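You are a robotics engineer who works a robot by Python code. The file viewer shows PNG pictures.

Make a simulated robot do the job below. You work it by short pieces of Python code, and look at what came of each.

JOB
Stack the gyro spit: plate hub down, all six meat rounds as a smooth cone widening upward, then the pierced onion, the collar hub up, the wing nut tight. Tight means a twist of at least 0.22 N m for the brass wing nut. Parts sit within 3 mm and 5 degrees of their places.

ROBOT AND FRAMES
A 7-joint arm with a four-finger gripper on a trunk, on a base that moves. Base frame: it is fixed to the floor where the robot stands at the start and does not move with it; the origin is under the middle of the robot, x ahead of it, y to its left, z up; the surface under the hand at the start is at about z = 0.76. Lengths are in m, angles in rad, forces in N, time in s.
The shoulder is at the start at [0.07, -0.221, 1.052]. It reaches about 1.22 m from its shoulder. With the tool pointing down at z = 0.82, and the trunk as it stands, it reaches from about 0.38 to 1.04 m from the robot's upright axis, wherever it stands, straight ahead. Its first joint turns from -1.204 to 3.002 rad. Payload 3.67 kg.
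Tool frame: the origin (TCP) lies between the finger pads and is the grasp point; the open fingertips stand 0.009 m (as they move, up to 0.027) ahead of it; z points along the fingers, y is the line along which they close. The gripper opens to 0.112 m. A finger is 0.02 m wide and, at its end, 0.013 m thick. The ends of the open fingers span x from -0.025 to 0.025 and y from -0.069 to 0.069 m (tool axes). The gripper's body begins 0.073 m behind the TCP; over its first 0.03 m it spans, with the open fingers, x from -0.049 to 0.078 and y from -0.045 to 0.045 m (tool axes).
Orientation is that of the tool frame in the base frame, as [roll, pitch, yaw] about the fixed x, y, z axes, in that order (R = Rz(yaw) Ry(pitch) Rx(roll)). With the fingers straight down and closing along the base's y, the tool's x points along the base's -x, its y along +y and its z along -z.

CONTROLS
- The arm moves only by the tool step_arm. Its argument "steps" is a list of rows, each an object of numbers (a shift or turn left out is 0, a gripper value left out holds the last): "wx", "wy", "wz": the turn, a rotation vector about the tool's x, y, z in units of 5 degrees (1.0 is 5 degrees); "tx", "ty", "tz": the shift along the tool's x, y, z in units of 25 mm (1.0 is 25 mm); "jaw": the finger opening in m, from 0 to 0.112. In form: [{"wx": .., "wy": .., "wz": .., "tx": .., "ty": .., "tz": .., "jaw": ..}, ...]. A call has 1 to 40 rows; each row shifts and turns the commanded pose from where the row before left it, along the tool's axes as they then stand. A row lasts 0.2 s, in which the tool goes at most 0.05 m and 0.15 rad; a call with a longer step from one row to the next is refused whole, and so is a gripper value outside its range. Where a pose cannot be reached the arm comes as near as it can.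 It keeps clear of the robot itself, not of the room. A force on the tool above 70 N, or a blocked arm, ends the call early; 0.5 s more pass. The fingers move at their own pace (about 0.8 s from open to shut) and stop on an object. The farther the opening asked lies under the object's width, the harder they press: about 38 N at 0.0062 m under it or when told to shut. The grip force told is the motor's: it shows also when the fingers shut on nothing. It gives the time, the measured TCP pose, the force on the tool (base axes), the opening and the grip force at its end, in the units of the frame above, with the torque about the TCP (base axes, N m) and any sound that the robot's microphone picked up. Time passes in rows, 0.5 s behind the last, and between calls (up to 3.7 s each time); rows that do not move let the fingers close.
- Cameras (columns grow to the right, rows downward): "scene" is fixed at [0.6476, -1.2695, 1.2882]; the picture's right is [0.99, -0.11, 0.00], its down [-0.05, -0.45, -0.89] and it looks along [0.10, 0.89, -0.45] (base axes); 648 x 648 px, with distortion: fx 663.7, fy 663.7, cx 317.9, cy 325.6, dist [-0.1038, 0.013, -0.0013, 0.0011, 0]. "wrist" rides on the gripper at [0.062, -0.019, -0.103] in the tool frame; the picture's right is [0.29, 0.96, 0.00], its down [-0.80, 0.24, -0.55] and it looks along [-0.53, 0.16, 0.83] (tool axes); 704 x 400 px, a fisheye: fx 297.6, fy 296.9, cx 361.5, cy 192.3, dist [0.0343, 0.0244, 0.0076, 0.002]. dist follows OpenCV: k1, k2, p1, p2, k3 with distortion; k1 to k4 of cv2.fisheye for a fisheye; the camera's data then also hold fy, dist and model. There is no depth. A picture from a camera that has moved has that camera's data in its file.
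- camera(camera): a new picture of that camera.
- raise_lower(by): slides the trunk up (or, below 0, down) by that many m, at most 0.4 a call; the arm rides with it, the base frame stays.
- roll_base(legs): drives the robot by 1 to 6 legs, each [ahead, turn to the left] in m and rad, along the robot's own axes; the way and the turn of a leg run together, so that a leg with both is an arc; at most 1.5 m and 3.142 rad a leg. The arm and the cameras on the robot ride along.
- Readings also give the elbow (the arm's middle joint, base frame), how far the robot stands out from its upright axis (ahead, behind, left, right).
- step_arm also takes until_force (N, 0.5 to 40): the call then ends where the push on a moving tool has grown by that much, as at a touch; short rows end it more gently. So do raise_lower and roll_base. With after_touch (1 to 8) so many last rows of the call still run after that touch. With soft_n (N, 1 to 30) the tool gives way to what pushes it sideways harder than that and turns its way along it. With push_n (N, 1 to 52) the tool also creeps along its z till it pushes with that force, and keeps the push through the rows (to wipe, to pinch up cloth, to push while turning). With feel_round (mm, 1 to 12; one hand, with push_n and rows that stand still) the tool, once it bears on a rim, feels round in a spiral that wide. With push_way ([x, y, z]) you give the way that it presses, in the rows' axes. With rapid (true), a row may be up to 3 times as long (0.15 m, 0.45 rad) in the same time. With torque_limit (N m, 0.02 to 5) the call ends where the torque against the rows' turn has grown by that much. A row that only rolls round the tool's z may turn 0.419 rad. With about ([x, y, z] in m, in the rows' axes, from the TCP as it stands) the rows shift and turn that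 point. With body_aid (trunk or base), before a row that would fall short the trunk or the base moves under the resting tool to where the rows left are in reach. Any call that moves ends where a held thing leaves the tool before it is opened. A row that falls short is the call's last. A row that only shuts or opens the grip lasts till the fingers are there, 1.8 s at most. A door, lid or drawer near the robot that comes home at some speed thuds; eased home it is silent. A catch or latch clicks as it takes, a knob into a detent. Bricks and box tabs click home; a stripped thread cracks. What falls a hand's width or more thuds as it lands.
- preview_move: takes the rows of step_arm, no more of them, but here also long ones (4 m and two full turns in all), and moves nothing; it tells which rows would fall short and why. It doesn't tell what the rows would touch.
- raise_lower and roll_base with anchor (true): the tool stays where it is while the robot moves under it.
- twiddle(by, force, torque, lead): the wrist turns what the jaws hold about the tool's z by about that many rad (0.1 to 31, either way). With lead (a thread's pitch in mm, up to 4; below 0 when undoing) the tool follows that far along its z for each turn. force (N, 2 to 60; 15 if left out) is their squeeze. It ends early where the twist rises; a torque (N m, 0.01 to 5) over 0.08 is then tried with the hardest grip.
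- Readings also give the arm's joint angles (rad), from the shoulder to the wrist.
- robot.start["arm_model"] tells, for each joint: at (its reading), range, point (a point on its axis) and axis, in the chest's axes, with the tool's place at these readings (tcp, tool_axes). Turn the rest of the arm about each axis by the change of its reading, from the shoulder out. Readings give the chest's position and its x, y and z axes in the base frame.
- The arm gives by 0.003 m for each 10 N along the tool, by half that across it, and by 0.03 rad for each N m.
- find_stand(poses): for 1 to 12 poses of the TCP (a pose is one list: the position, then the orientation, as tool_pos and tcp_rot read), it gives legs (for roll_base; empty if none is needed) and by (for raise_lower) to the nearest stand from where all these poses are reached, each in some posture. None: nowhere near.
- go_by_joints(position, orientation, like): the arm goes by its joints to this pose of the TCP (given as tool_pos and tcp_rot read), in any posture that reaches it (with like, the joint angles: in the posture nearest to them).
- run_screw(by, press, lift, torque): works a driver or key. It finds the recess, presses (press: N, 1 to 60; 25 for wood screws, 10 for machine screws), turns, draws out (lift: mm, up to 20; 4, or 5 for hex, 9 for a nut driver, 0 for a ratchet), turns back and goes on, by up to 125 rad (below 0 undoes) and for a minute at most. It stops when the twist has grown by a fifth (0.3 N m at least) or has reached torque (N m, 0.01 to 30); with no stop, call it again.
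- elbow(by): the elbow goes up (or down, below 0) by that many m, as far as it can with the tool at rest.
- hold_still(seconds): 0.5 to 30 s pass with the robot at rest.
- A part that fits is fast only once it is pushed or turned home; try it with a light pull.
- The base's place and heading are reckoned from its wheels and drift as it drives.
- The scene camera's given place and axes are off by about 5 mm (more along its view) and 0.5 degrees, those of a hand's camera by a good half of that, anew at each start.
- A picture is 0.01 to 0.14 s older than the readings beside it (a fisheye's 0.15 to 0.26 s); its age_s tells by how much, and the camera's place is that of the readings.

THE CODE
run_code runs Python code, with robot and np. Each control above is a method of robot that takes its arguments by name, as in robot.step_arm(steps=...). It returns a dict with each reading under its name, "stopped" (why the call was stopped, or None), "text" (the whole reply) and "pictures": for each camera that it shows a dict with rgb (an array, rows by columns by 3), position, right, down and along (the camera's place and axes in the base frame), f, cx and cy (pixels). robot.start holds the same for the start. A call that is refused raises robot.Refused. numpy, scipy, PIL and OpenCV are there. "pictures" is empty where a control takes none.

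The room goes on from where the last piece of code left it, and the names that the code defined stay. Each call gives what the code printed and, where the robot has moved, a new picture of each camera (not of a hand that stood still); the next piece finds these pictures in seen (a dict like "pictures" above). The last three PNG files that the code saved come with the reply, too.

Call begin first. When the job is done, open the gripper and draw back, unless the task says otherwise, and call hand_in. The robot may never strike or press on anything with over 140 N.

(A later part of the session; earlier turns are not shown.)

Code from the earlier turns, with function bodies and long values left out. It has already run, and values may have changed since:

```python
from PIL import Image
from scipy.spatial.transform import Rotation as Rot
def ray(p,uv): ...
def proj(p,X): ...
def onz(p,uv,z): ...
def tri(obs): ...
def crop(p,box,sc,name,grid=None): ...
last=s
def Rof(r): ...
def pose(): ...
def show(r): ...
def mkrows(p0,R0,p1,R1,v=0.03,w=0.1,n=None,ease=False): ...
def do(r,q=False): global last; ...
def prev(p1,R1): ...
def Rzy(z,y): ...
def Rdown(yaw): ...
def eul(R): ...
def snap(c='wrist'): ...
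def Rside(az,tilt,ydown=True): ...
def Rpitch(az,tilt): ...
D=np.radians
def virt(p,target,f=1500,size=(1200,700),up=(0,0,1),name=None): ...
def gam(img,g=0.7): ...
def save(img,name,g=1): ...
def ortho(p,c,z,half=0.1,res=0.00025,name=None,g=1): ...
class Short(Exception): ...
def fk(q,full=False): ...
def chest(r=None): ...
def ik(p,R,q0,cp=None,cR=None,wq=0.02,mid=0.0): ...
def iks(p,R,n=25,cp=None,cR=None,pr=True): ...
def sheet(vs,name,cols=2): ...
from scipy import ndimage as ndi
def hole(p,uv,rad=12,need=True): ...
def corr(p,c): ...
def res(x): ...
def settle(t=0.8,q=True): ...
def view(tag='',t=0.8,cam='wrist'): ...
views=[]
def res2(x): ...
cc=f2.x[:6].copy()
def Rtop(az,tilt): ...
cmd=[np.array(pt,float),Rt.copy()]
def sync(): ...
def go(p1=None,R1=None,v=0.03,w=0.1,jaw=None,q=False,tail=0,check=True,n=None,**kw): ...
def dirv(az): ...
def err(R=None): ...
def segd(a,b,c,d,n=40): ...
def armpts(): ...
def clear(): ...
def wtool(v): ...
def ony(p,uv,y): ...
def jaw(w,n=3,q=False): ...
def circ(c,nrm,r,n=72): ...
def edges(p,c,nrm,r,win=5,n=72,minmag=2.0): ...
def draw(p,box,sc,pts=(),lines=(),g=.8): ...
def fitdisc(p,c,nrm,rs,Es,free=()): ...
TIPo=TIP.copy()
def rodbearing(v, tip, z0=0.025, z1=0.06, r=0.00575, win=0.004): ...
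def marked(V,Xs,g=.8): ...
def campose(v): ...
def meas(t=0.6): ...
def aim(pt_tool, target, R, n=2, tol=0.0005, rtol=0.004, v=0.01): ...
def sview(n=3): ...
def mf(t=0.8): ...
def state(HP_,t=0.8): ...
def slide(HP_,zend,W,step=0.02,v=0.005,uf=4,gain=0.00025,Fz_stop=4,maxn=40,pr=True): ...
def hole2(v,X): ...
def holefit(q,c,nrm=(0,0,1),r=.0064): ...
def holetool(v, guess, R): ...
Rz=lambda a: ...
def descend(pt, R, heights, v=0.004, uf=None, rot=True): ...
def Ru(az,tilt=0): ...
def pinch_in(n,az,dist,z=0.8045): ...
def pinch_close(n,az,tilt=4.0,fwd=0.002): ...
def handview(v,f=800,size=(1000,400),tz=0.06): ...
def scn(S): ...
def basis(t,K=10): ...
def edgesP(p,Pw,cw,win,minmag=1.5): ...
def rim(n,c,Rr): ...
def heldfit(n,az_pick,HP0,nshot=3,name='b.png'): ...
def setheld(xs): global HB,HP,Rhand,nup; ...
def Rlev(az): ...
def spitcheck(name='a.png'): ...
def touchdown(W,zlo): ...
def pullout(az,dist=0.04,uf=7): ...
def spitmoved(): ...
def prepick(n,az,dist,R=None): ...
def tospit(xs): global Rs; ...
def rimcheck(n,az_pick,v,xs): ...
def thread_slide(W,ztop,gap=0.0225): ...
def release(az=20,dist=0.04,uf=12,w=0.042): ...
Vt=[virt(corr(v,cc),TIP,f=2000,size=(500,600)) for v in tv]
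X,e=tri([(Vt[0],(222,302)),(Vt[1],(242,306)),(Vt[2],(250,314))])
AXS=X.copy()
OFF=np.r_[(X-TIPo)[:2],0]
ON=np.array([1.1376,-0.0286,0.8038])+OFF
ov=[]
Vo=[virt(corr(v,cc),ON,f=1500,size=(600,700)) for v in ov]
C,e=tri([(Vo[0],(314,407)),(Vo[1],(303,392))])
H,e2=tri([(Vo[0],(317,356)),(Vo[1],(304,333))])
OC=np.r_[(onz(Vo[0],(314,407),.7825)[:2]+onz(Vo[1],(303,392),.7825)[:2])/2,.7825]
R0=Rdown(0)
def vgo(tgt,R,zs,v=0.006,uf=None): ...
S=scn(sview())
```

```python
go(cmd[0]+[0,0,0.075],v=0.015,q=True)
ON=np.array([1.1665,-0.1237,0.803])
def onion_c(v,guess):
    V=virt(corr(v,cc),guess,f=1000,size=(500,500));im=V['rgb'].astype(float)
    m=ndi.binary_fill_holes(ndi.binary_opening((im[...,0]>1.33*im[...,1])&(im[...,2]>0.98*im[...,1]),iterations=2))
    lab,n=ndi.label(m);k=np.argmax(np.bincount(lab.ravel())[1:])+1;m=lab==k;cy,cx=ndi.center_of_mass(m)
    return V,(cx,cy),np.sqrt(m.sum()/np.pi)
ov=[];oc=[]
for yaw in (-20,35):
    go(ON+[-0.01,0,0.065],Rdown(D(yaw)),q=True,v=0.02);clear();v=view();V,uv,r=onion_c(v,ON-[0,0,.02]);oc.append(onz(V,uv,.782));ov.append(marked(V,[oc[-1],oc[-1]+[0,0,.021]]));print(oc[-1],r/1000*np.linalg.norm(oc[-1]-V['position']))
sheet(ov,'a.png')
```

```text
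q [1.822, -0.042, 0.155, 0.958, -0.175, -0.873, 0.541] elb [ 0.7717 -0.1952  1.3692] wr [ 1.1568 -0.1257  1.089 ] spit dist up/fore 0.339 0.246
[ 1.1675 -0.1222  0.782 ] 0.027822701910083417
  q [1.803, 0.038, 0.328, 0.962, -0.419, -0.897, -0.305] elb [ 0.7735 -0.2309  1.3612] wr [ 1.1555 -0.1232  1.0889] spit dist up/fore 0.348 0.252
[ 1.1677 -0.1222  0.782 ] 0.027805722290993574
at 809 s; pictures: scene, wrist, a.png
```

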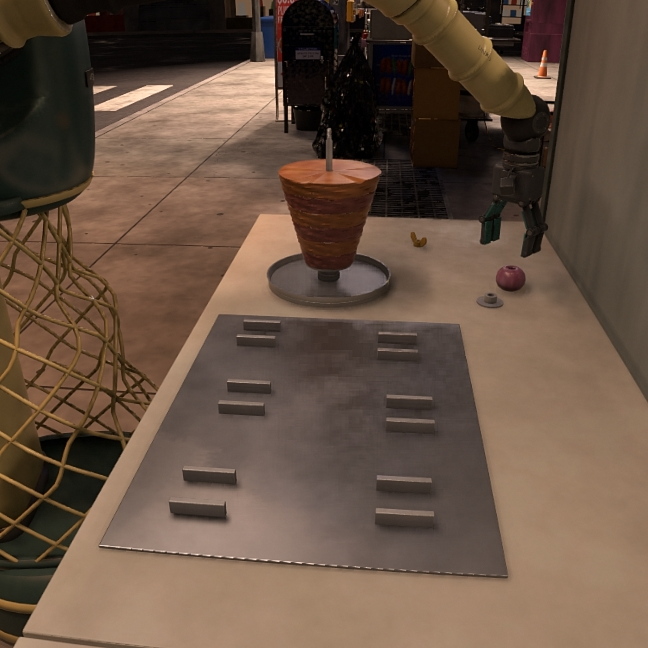

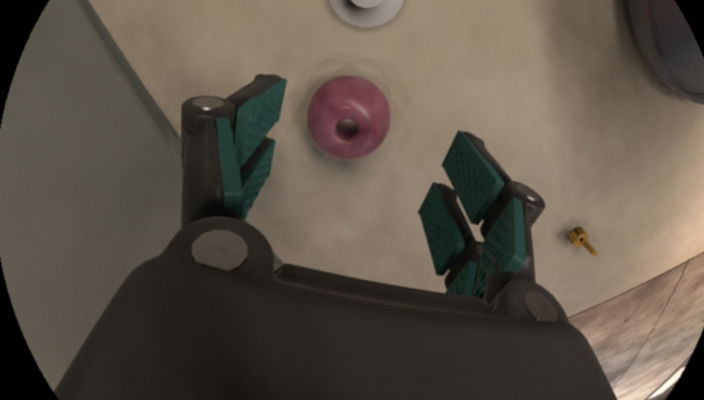

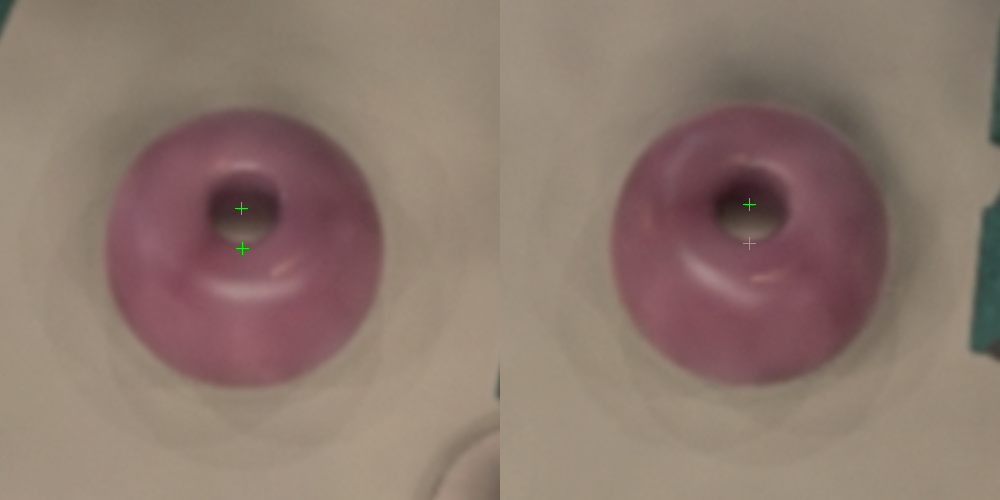

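```python
OC=np.mean(oc,0);R0=Rdown(D(35))
def onion_ok():
    V,uv,r=onion_c(views[-1],OC);X=onz(V,uv,.782);print('  onion',X,round(r,1));return np.linalg.norm(X-OC)<0.004
go([OC[0],OC[1],0.84],R0,v=0.01,q=True);view()
if onion_ok():
    vgo(OC,R0,[0.812,0.792],uf=3)
    if onion_ok():
        jaw(0.062,1,q=True);jaw(0.050);vg=view()
        go(cmd[0]+[0,0,0.03],v=0.006,q=True);v=view();print(last['width'],last['grasp_force'],last['mean force'])
        sheet([draw(x,(250,70,470,270),3) for x in (vg,v)],'a.png')
```

```text
onion [ 1.1659 -0.1215  0.782 ] 158.5
  at [ 1.1679 -0.1196  0.8423] [0.4 2.6] [-3.2  2.4 -4.2] [-0.43, 0.32, 0.3]
  at [ 1.1692 -0.1223  0.8106] [ 1.6 -0.1] [-3.8  1.6 -2.8] [-0.05, -0.06, -0.22]
  end [ 1.1678 -0.1229  0.7927] [ 0.2 -0.7] [-4.4  1.2 -2.7]
  onion [ 1.1673 -0.1207  0.782 ] 212.5
t 817.9 pos [1.1675, -0.1228, 0.7926] rot [3.137, 0.004, -2.528] F [-0.3, -0.7, 0.8] T [0.01, -0.01, 0.01] w 0.0547 g 22.2 stop None
   > mean force: [-0.02, -0.23, 0.56]
   > joints allow a turn about the tool's z of: [3.665, -2.793]
0.0547 22.0 [-0.02, -0.09, -0.6]
at 821 s; pictures: scene, wrist, a.png
```

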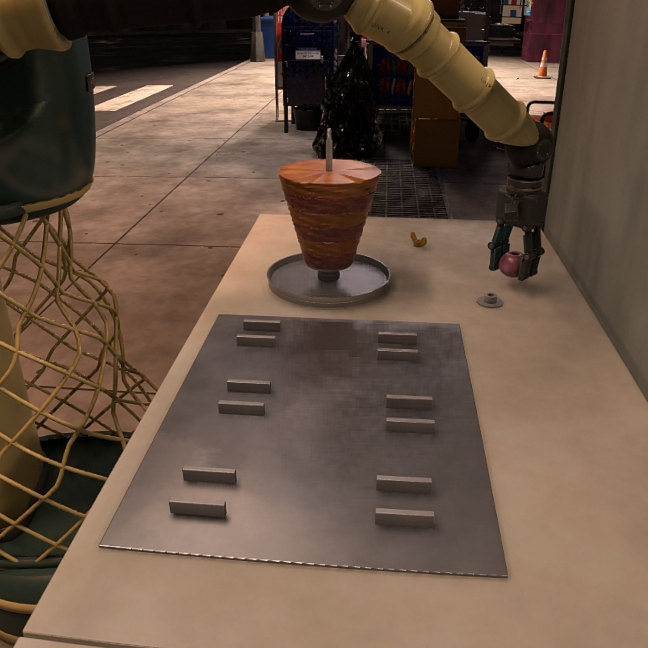

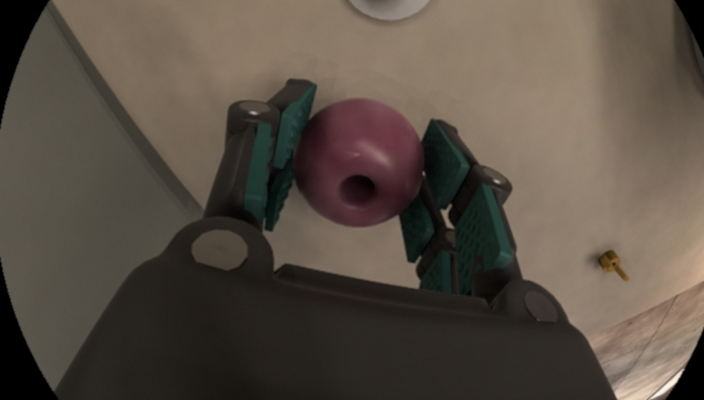

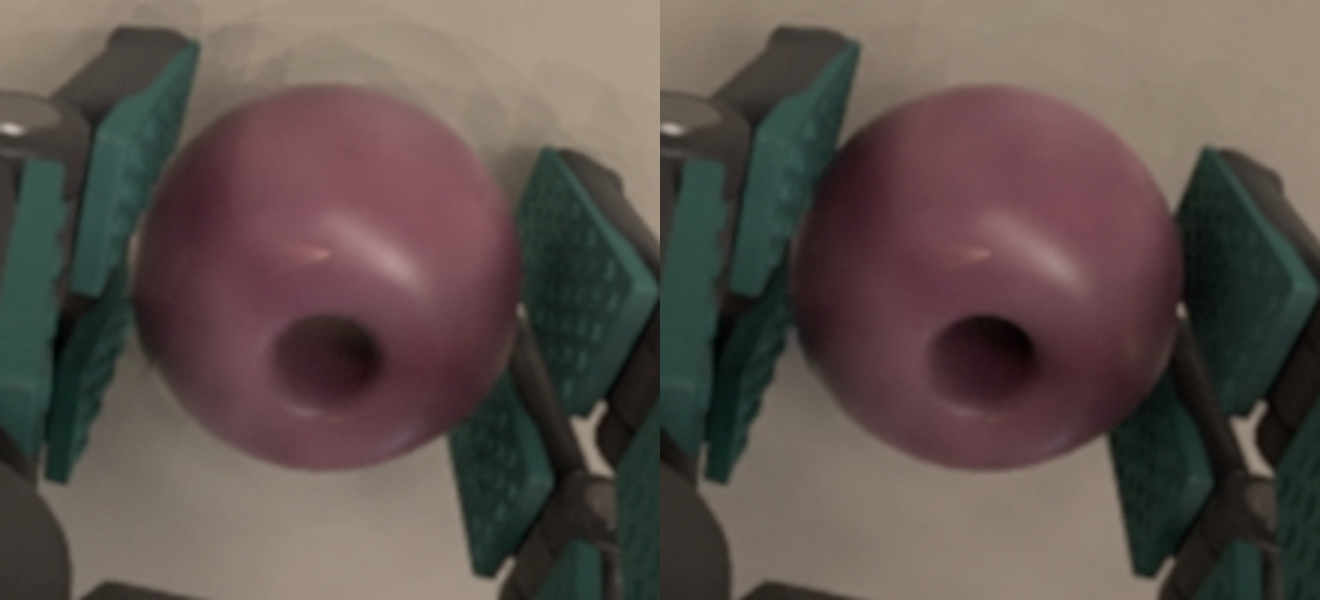

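```python
wt=wtool(views[-1]);print(onz(wt,(358.5,189.5),-0.0105),onz(wt,(358.8,162.2),0.0105))
V=virt(wt,[0,0,.0105],f=1000,size=(600,600),up=(1,0,0));im=V['rgb'].astype(float)
m=ndi.binary_fill_holes(ndi.binary_opening((im[...,0]>1.3*im[...,1]),iterations=2));cy,cx=ndi.center_of_mass(m);oc_=onz(V,(cx,cy),.0105);print(oc_)
HB=np.array([oc_[0]*.5,oc_[1]*.5,0.0326]);print(HB)
go([1.14,-0.12,1.0],v=0.02,q=True);go([1.0,-0.1,1.14],v=0.02,q=True);clear()
Rs=Rdown(D(0))
go(AXS+[0,0,0.04]-Rs@HB,Rs,v=0.02,q=True);clear()
descend(HB,Rs,[0.027,0.016,0.005,None])
S=scn(sview());p,R=pose();V=virt(S,AXS+[0,0,.015],f=7000,size=(1000,600));Image.fromarray(marked(V,[AXS,p+R@HB],.6)).save('a.png')
```

```text
[-0.0006  0.0005 -0.0105] [-0.0001  0.0003  0.0105]
[-0.0002  0.0007  0.0105]
[-0.0001  0.0004  0.0326]
  q [2.4, 0.103, 0.356, 1.58, -0.393, -0.908, -0.162] elb [ 0.6356 -0.2631  1.631 ] wr [ 1.0011 -0.1006  1.3632] spit dist up/fore 0.566 0.355
  q [2.679, -0.061, 0.312, 2.039, -0.141, -0.642, 0.415] elb [ 0.5225 -0.1792  1.7202] wr [ 0.816  -0.0546  1.3596] spit dist up/fore 0.606 0.295
  at [ 1.9  0.7 40.1] rot [-2.1 -0.2 -2.8] F [-0.32, -0.01, -0.71]
  at [-0.1 -1.1 26.7] rot [-1.6  0.7 -3.2] F [-0.02, 0.38, -0.55]
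  at [ 0.1  1.7 16.8] rot [-1.6  0.1 -3.1] F [-0.24, -0.29, -0.84]
  at [0.9 0.6 5.8] rot [-1.5  0.1 -2.9] F [0.15, 0.06, -0.45]
at 834 s; pictures: scene, wrist, a.png
```

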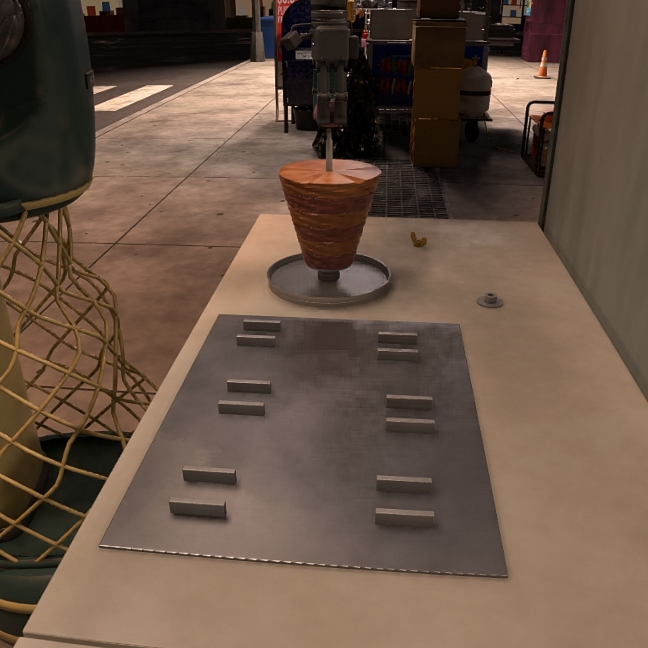

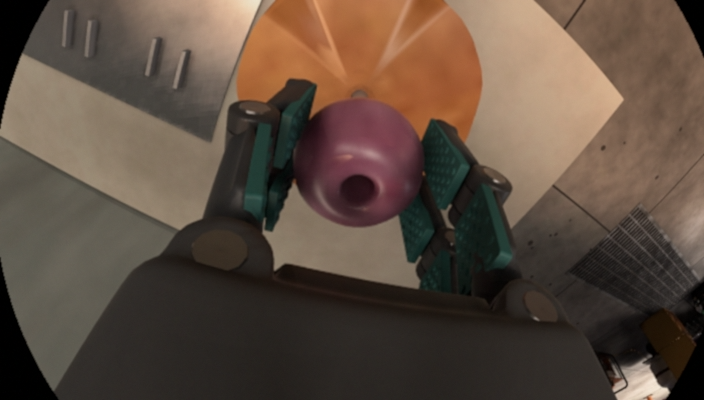

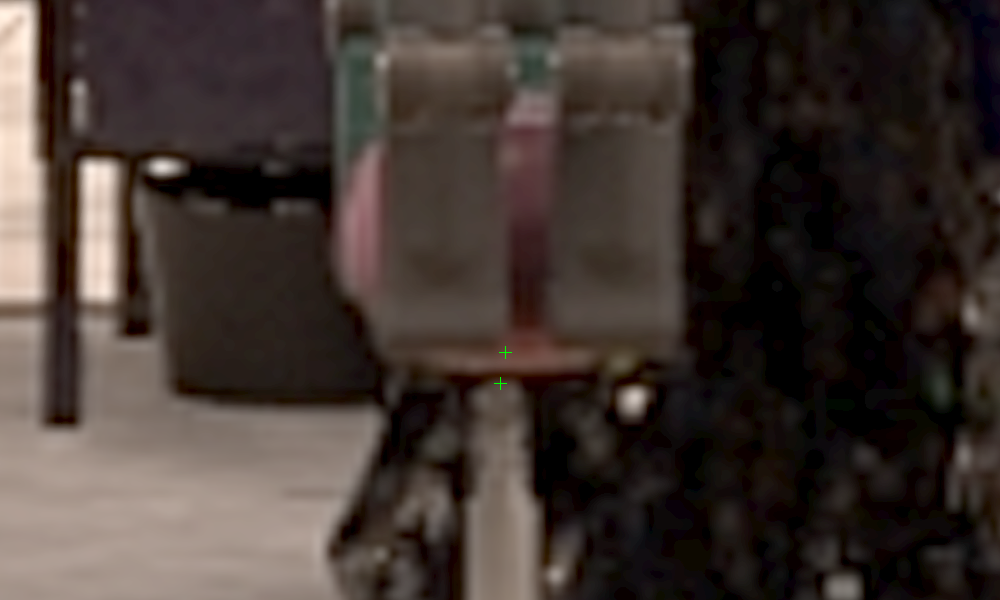

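```python
ok=descend(HB,Rs,[0.001,-0.005,-0.013,None],v=0.002,uf=3,rot=False)
if ok:
    r_=slide(HB,0.996,0.65,step=0.01,v=0.0025,uf=4,maxn=14);print(r_)
    if r_=='there': print(slide(HB,0.98,0.65,step=0.01,v=0.0015,uf=4,Fz_stop=2.5,maxn=3))
```

```text
at [0.9 0.6 5.8] rot [-1.6  0.1 -2.9] F [0.15, -0.14, -0.87]
  at [-0.8 -0.9 -0. ] rot [-1.9 -0.  -3.2] F [-0.03, -0.43, -0.76]
  at [-1.1 -0.1 -5.5] rot [-2.   0.4 -3.3] F [-0.12, -0.35, -0.92]
  at [ -1.1   0.1 -12.7] rot [-2.   1.  -2.8] F [0.02, 0.34, -0.87]
   [  -0.9    0.1 1041.5] F [-0.02 -0.19 -0.93] T [0.01, -0.04, 0.02] elb 1.6921 
   [   0.1    0.4 1034.8] F [-2.15  2.3  -1.54] T [0.1, 0.09, -0.01] elb 1.6884 STOP
   [   0.7    0.3 1029.9] F [-2.16  1.2  -1.36] T [-0.01, 0.08, 0.0] elb 1.685 STOP
   [  -0.7    1.6 1019.4] F [-1.62 -1.99 -0.06] T [-0.04, 0.0, 0.03] elb 1.6794 
   [  -1.6    0.7 1010.7] F [-0.51 -0.1  -1.02] T [0.01, -0.01, -0.02] elb 1.6729 
   [   0.6    2.  1006.9] F [-0.94  0.17 -0.41] T [-0.01, -0.01, -0.02] elb 1.6716 STOP
   [  0.5   1.7 997.8] F [-0.18 -0.15 -0.96] T [0.01, -0.02, 0.01] elb 1.6686 
   [ -1.1   0.7 994.8] F [-0.13 -0.19 -1.21] T [-0.01, 0.01, 0.0] elb 1.6662 
there
   [ -1.3   0.9 986.8] F [-0.59  0.16  1.09] T [0.01, -0.05, 0.05] elb 1.661 
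   [ -1.4   0.6 986.8] F [-0.01 -0.12  0.8 ] T [0.0, -0.03, 0.01] elb 1.661 STOP
   [  0.4   0.4 986.4] F [-0.02 -0.09  0.81] T [0.01, -0.01, -0.03] elb 1.6607 STOP
max
at 859 s; pictures: scene, wrist
```

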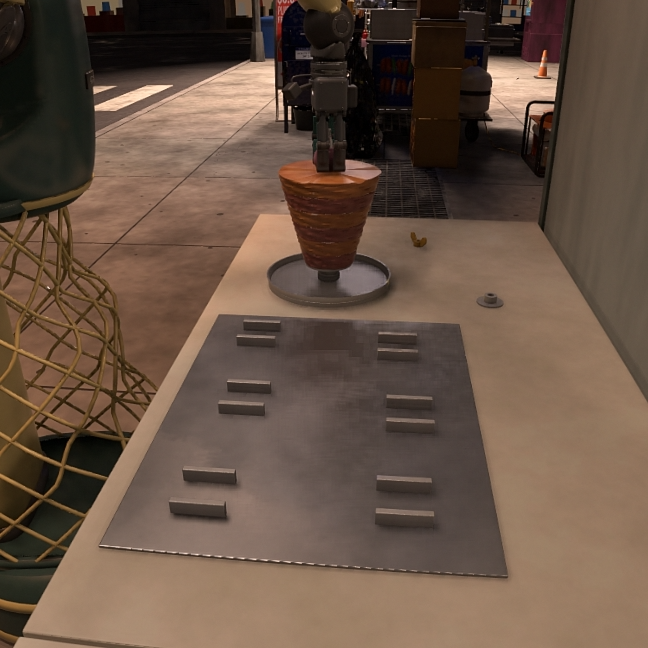

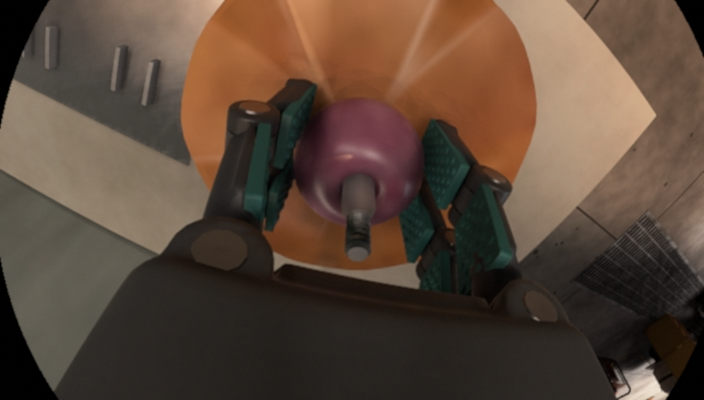

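```python
jaw(0.075,2,q=True)
go(cmd[0]+[0,0,0.11],v=0.012,q=True)
S=scn(sview());crop(S,(290,115,370,195),10,'b.png')
CO=np.array([1.1008,-0.1809,0.7755])+OFF
go([1.0,-0.13,1.13],q=True);go([1.09,-0.175,0.98],q=True,v=0.025);clear()
cvs=[]
for yaw in (-35,35):
    go(CO+[-0.005,0,0.07],Rdown(D(yaw)),q=True,v=0.02);clear();cvs.append(view())
Vo=[virt(corr(v,cc),CO,f=2000,size=(700,700)) for v in cvs]
sheet([marked(V,[CO]) for V in Vo],'a.png',2)
```

```text
q [2.108, 0.044, 0.155, 1.319, -0.213, -0.808, 0.187] elb [ 0.7256 -0.2402  1.5066] wr [ 1.0917 -0.1773  1.2005] spit dist up/fore 0.472 0.314
  q [1.908, -0.038, 0.035, 1.196, -0.023, -0.71, 0.674] elb [ 0.7634 -0.2008  1.4094] wr [ 1.1039 -0.1784  1.0699] spit dist up/fore 0.377 0.247
  q [1.881, 0.106, 0.265, 1.192, -0.428, -0.749, -0.311] elb [ 0.7649 -0.2676  1.396 ] wr [ 1.1041 -0.1779  1.0665] spit dist up/fore 0.395 0.258
at 873 s; pictures: scene, wrist, b.png, a.png
```

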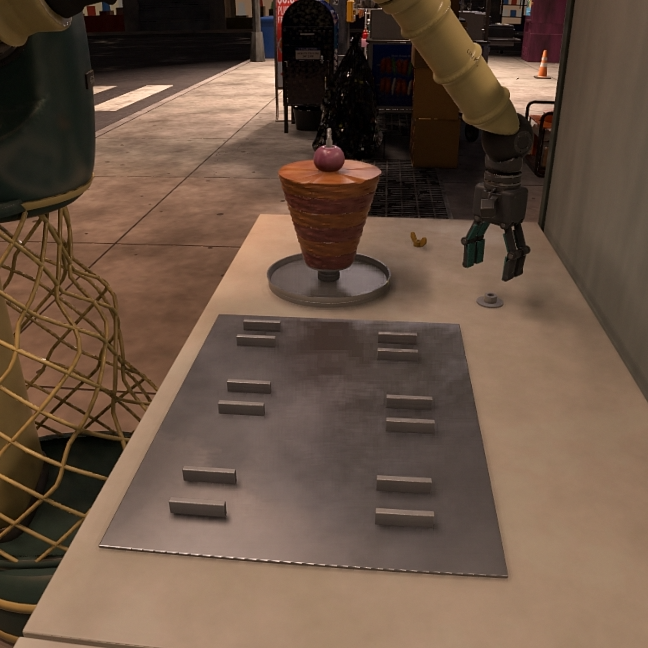

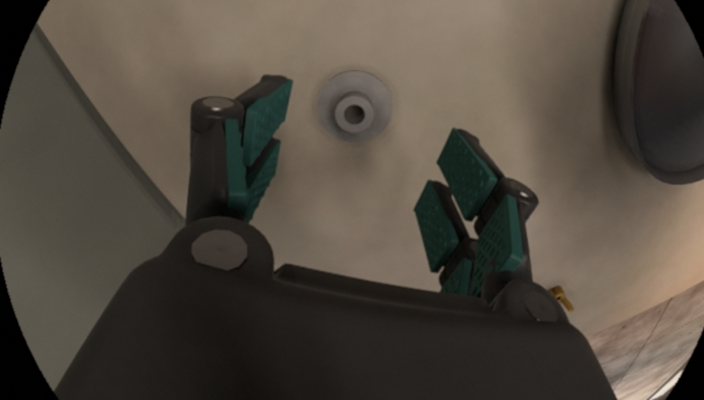

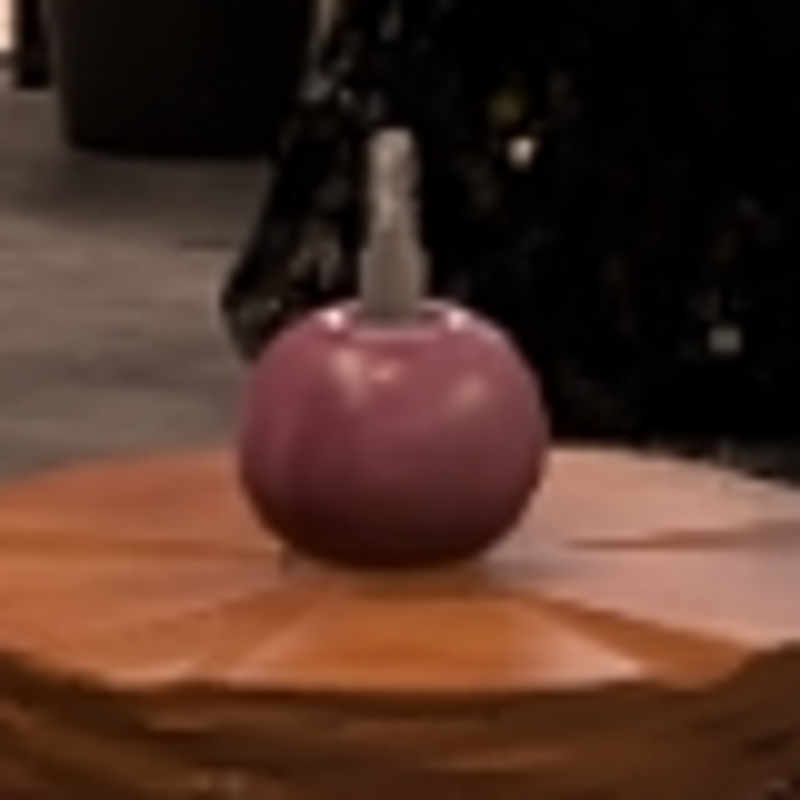

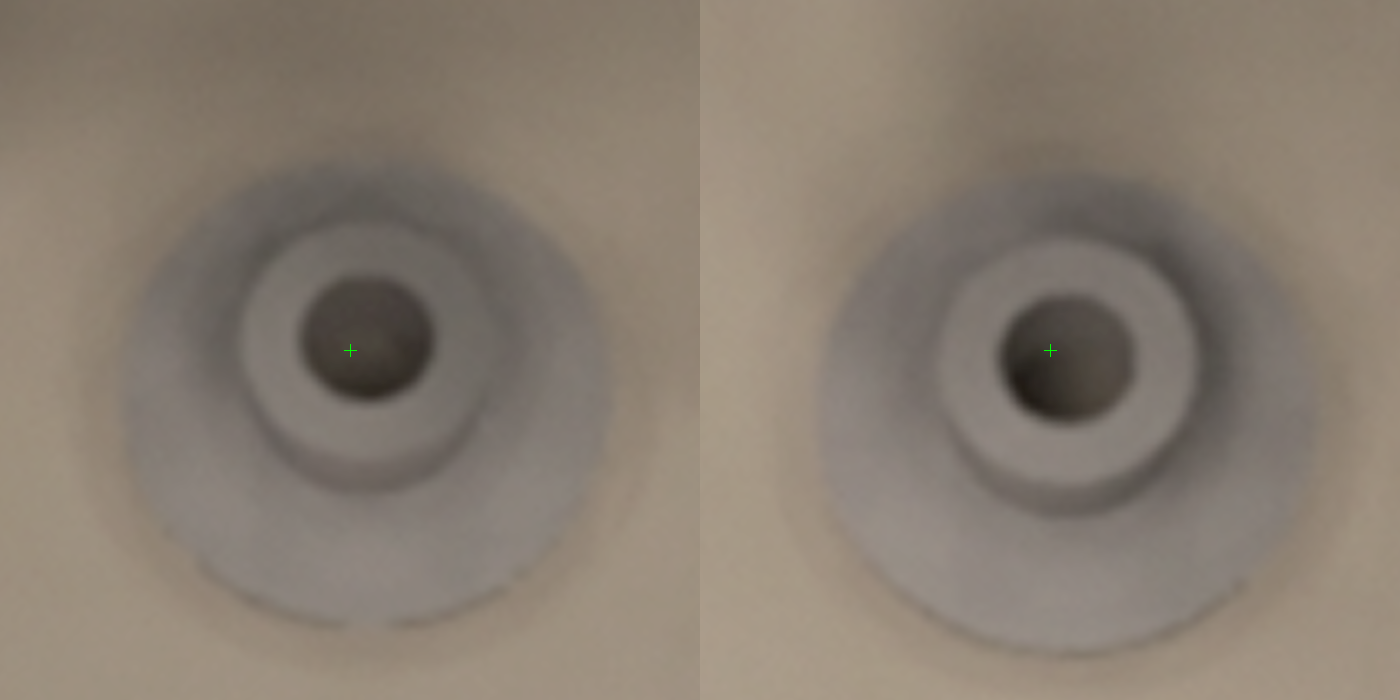

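```python
X,e=tri([(Vo[0],(367,338)),(Vo[1],(367,358))]);print(X,e)
CO=(onz(Vo[0],(367,338),.776)+onz(Vo[1],(367,358),.776))/2;print(CO)
R0=Rdown(D(10))
go([CO[0],CO[1],0.825],R0,v=0.008,q=True,jaw=0.040)
def col_ok():
    c,r,m=holefit(corr(views[-1],cc),CO);print('  collar',c,r,m);return np.linalg.norm(c-CO)<0.003 and abs(r-.0064)<.0007 and m<0.15
view()
if col_ok():
    vgo(CO,R0,[0.806,0.7935],v=0.004,uf=3)
    if col_ok():
        jaw(0.030,1,q=True);jaw(0.014);vg=view();pg=pose()
        go(cmd[0]+[0,0,0.03],v=0.006,q=True);v=view();print(last['width'],last['grasp_force'],last['mean force'])
        sheet([draw(x,(270,70,450,230),4) for x in (vg,v)],'a.png')
```

```text
[ 1.1067 -0.181   0.7762] [array([-0.4, -0.5]), array([-0.3,  0.6])]
[ 1.1068 -0.1809  0.776 ]
  collar [ 1.1067 -0.1803  0.776 ] 0.006368370285034856 0.03775256263725043
  at [ 1.111  -0.1796  0.8254] [4.2 1.4] [-5.  -2.5 -4.6] [0.04, 0.14, -0.11]
  at [ 1.1069 -0.1811  0.8066] [ 0.1 -0.1] [4.6 4.1 4.4] [0.03, 0.39, 0.07]
  end [ 1.1055 -0.1799  0.7934] [-1.3  1. ] [-3.7  2.9  2.8]
  collar [ 1.1053 -0.1801  0.776 ] 0.006401065361938369 0.0086927866351982
t 881.4 pos [1.1054, -0.1808, 0.7934] rot [3.139, 0.004, -2.969] F [-0.9, 0.3, 1.4] T [-0.03, -0.02, -0.03] w 0.0207 g 36.6 stop None
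   > mean force: [0.01, 0.2, 0.02]
   > joints allow a turn about the tool's z of: [3.665, -3.491]
0.0207 36.5 [0.28, -0.19, -0.6]
at 885 s; pictures: scene, wrist, a.png
```

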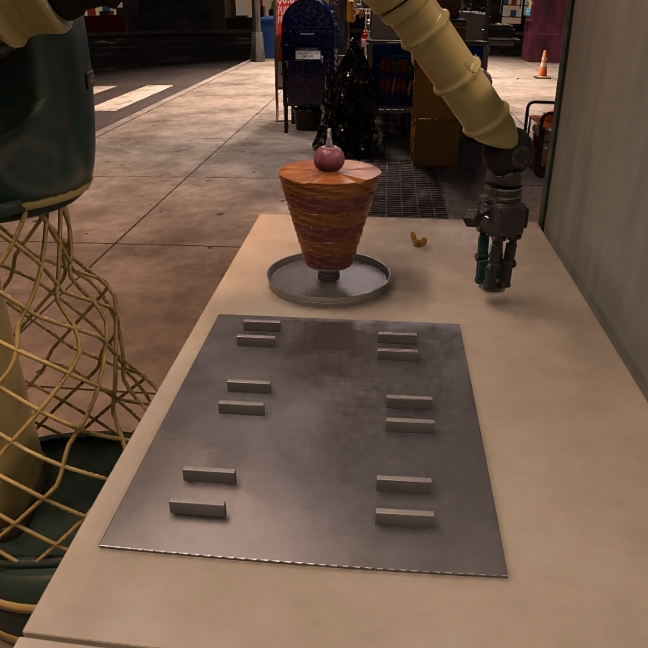

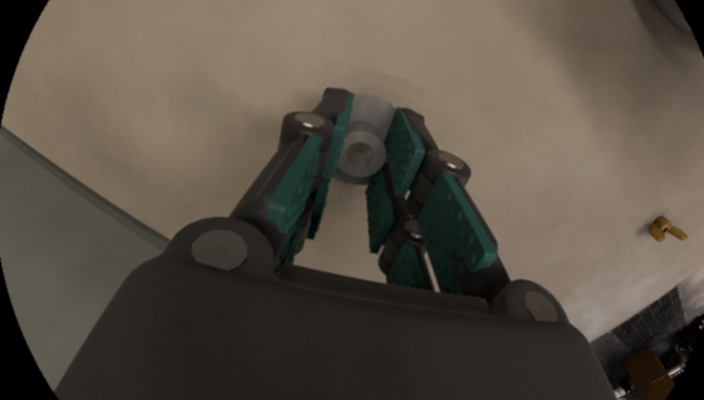

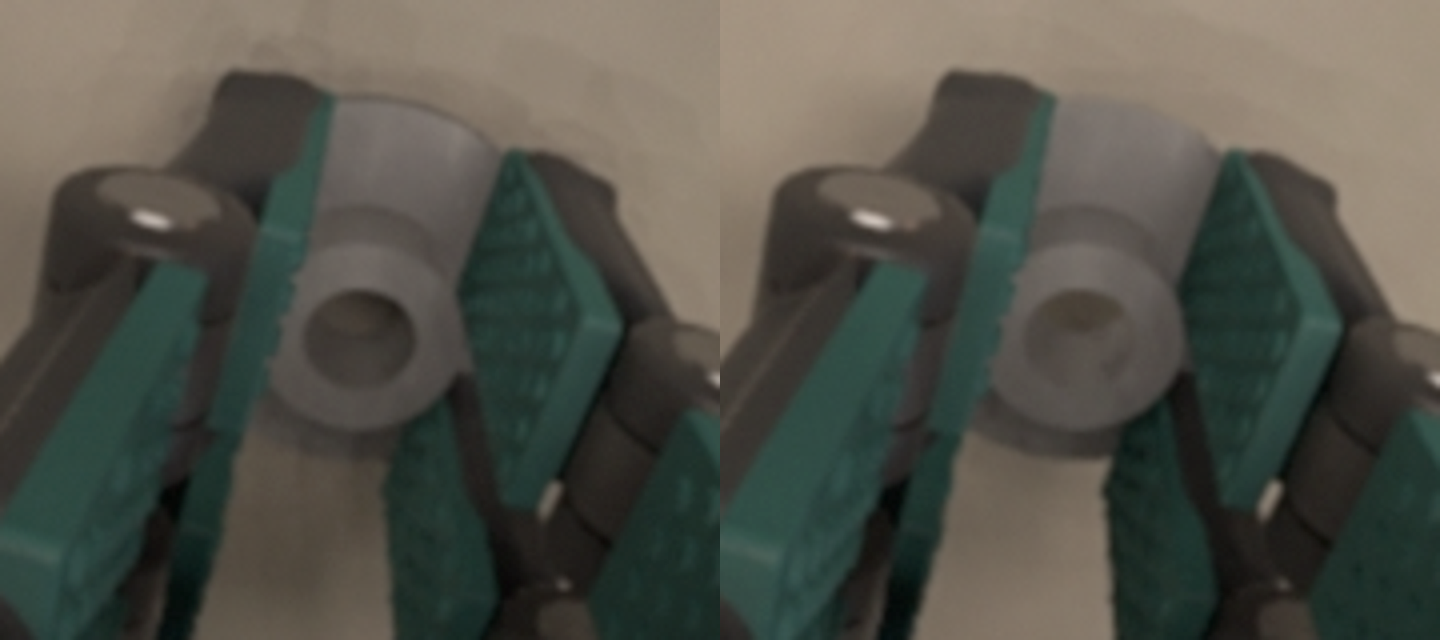

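```python
c,r,m=holefit(wtool(vg),[0,0,.0174],(0,0,-1));print(c,r,m)
HB=np.array([c[0]*.7,c[1]*.7,0.0334])
AXS=AXS+[-0.0002,0.0005,0];TIP=AXS.copy()
go([1.09,-0.17,1.0],v=0.025,q=True);go([1.0,-0.12,1.14],v=0.025,q=True);clear()
Rs=Rdown(D(0))
go(AXS+[0,0,0.04]-Rs@HB,Rs,v=0.02,q=True);clear()
descend(HB,Rs,[0.027,0.016,0.005,None])
S=scn(sview());p,R=pose();V=virt(S,AXS+[0,0,.005],f=7000,size=(1000,600));Image.fromarray(marked(V,[AXS,p+R@HB],.6)).save('a.png')
v=views[-1];wt=wtool(v);Image.fromarray(draw(v,(290,60,430,200),6,[proj(wt,np.array([HB,HB+[0,0,.03],HB+[0,0,.04]]))])).save('b.png')
```

```text
[0.0002 0.0004 0.0174] 0.006412543256408029 0.01515316223007785
  q [2.435, 0.033, 0.239, 1.593, -0.23, -0.869, 0.14] elb [ 0.6248 -0.2305  1.6435] wr [ 0.9994 -0.1183  1.3628] spit dist up/fore 0.569 0.357
  q [2.688, -0.073, 0.307, 2.037, -0.115, -0.649, 0.393] elb [ 0.5187 -0.1729  1.7217] wr [ 0.816  -0.0526  1.3627] spit dist up/fore 0.606 0.298
  at [ 1.8  0.9 43.2] rot [-1.8  2.4 -5.4] F [0.24, 0.0, -0.61]
  at [ 2.3  1.2 26.1] rot [-1.7  1.6  3.5] F [0.02, 0.06, -0.67]
  at [ 0.8  1.6 13.9] rot [-1.7  1.1  3.7] F [-0.16, -0.01, -0.61]
  at [-0.4 -1.9  6.5] rot [-0.8  1.3  3.7] F [0.03, -0.25, -0.74]
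at 896 s; pictures: scene, wrist, a.png, b.png
```

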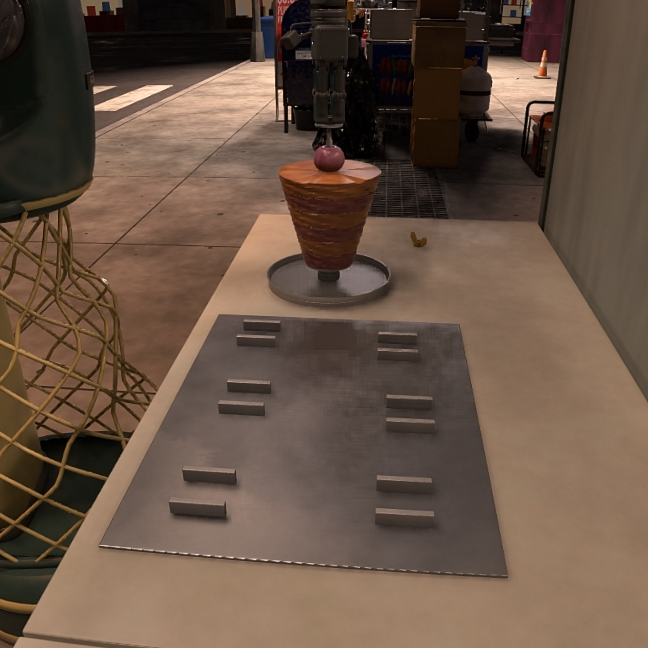

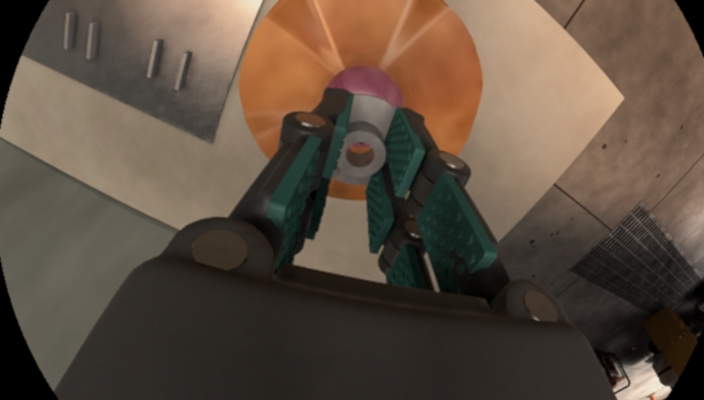

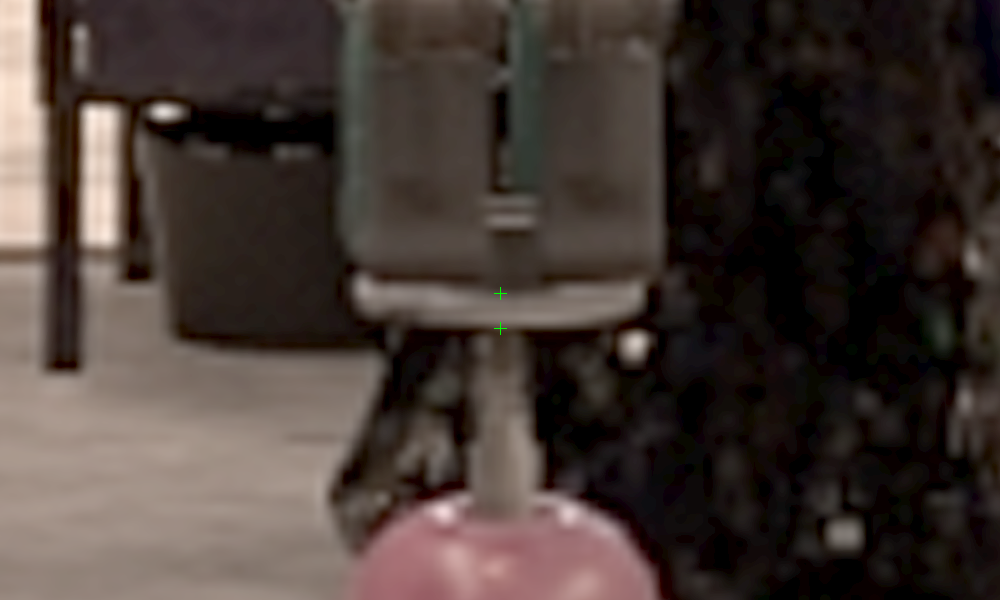

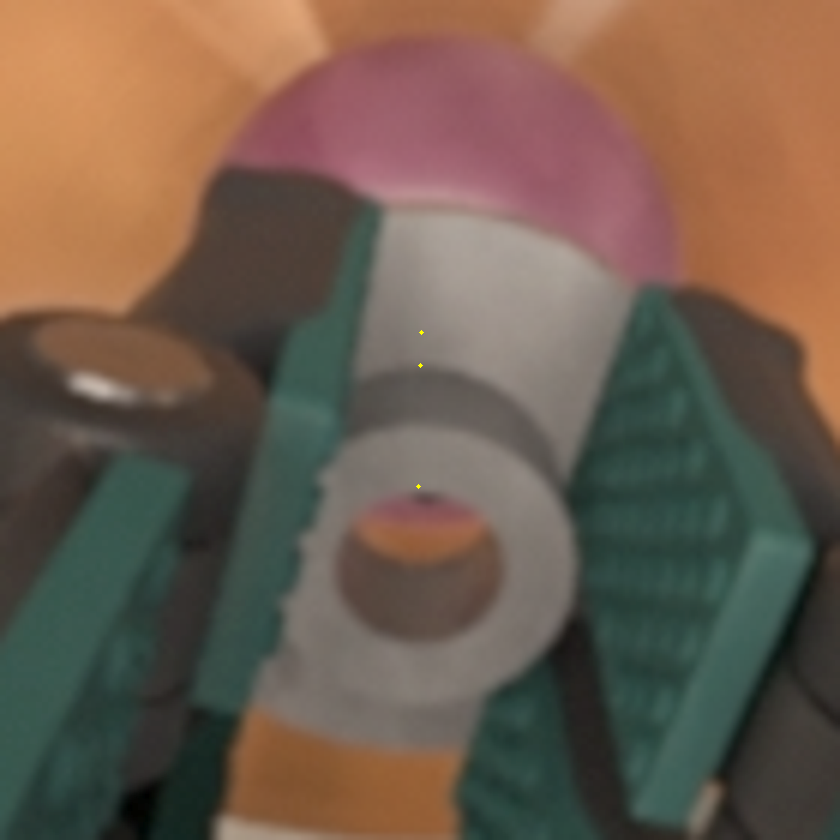

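```python
ok=descend(HB,Rs,[0.002,-0.005,-0.012,None],v=0.002,uf=3,rot=False)
vmid=views[-1]
if ok:
    r_=slide(HB,1.038,0.65,step=0.006,v=0.002,uf=4,maxn=8);print(r_)
    if r_=='there': print(slide(HB,1.02,0.65,step=0.01,v=0.0015,uf=4,Fz_stop=2.5,maxn=4))
v=view();sheet([draw(x,(290,80,430,220),5) for x in (vmid,v)],'b.png')
```

```text
at [-0.2 -2.1  6.1] rot [-0.8  1.3  3.7] F [-0.19, -0.12, -0.86]
  at [0.9 0.1 1.8] rot [-1.2  0.4  3.3] F [0.0, 0.09, -0.54]
  at [-0.7 -0.4 -4.6] rot [-1.6  1.   3.7] F [-0.12, -0.01, -1.25]
  at [ -1.6  -0.1 -12.6] rot [-0.8  0.3  3.1] F [-0.05, -0.07, -0.71]
   [  -1.1    1.9 1046.5] F [ 0.4  -0.12 -0.86] T [-0.02, 0.01, 0.0] elb 1.6941 
   [  -2.1   -0.2 1043.3] F [ 2.17 -2.44  0.48] T [-0.06, -0.09, 0.01] elb 1.6973 STOP
   [  -0.2   -0.1 1037.5] F [ 1.63 -1.43  0.09] T [-0.07, -0.05, 0.0] elb 1.6868 
there
   [   0.1   -0.3 1031.3] F [-0.26  0.13  0.43] T [0.01, 0.03, -0.01] elb 1.6856 STOP
   [   0.2   -0.8 1031.3] F [-0.58  0.28  0.76] T [0.01, 0.01, 0.02] elb 1.6856 STOP
   [  -0.3   -1.3 1031.3] F [-0.15  0.15  0.58] T [0.0, -0.02, -0.04] elb 1.6856 STOP
   [  -0.    -0.9 1030.8] F [ 0.   -0.69  0.86] T [0.02, 0.02, 0.05] elb 1.6879 STOP
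max
at 916 s; pictures: scene, wrist, b.png
```

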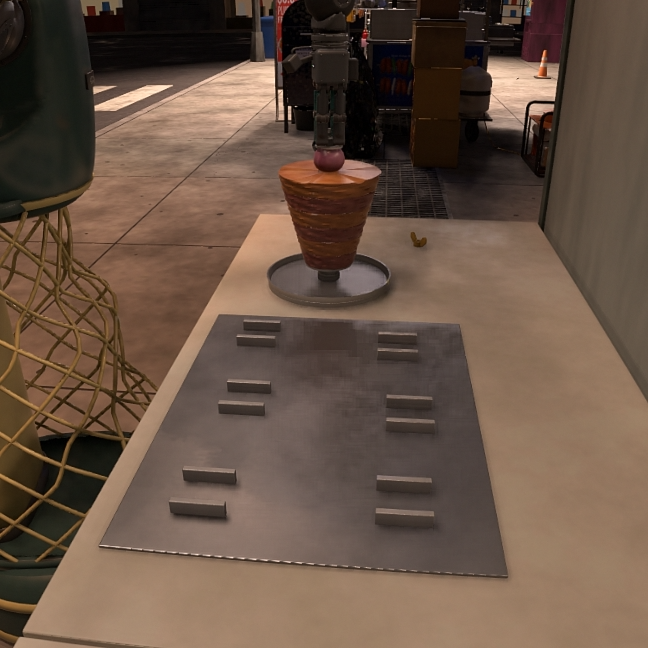

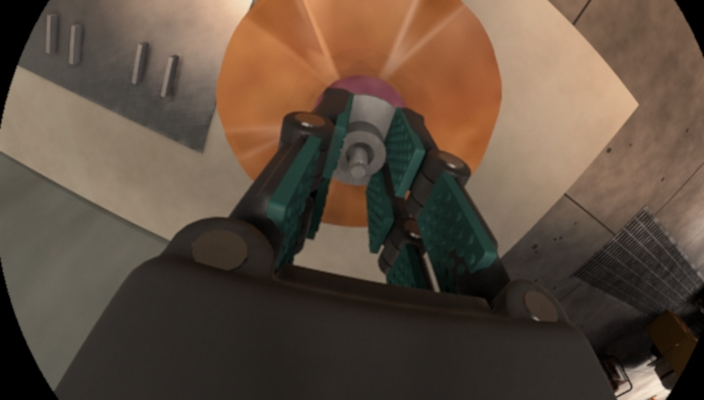

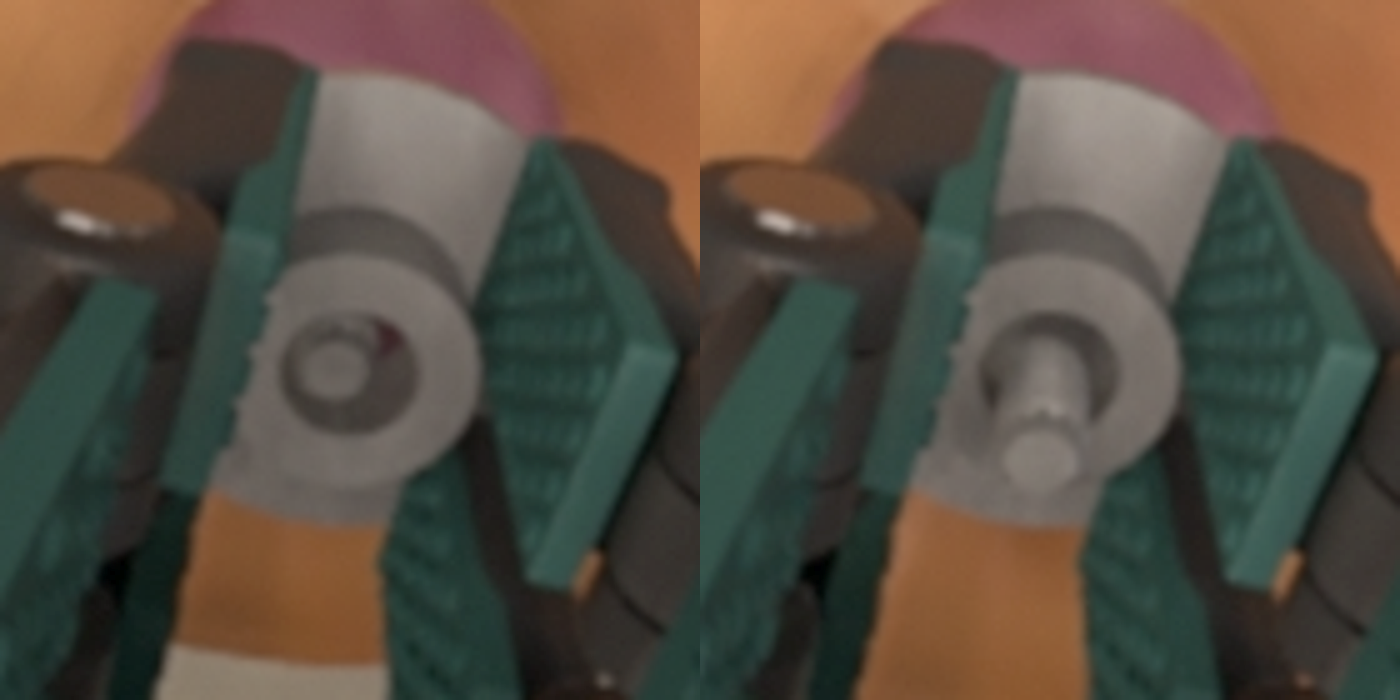

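```python
jaw(0.045,2,q=True)
go(cmd[0]+[0,0,0.07],v=0.01,q=True)
S=scn(sview());crop(S,(300,115,360,175),14,'b.png')
NU=np.array([1.0405,0.1313,0.771])+OFF
go([0.98,0.05,1.13],q=True,jaw=0.06);clear();go([1.035,0.125,0.98],q=True,v=0.025);clear()
nv=[]
for yaw in (-30,30,90):
    go(NU+[-0.003,0,0.075],Rdown(D(yaw)),q=True,v=0.02);clear();nv.append(view())
Vo=[virt(corr(v,cc),NU,f=2000,size=(600,600)) for v in nv]
sheet([marked(V,[NU]) for V in Vo],'a.png',3)
```

```text
q [2.424, -0.206, 0.311, 1.52, -0.072, -0.887, 0.415] elb [ 0.6201 -0.105   1.6303] wr [0.9825 0.0497 1.3539] spit dist up/fore 0.55 0.35
  q [2.096, -0.274, 0.346, 1.244, -0.222, -0.853, 0.557] elb [ 0.7093 -0.0703  1.492 ] wr [1.0406 0.1247 1.2023] spit dist up/fore 0.433 0.284
  q [1.871, -0.281, 0.342, 1.124, -0.351, -0.775, 1.14] elb [ 0.7437 -0.0663  1.3851] wr [1.0439 0.1339 1.0666] spit dist up/fore 0.329 0.198
  q [1.817, -0.176, 0.527, 1.114, -0.648, -0.845, 0.248] elb [ 0.7625 -0.113   1.3665] wr [1.0484 0.1344 1.0687] spit dist up/fore 0.313 0.189
  q [1.761, -0.093, 0.693, 1.119, -0.883, -0.922, -0.693] elb [ 0.773  -0.151   1.3428] wr [1.0469 0.1355 1.0696] spit dist up/fore 0.298 0.176
at 933 s; pictures: scene, wrist, b.png, a.png
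```

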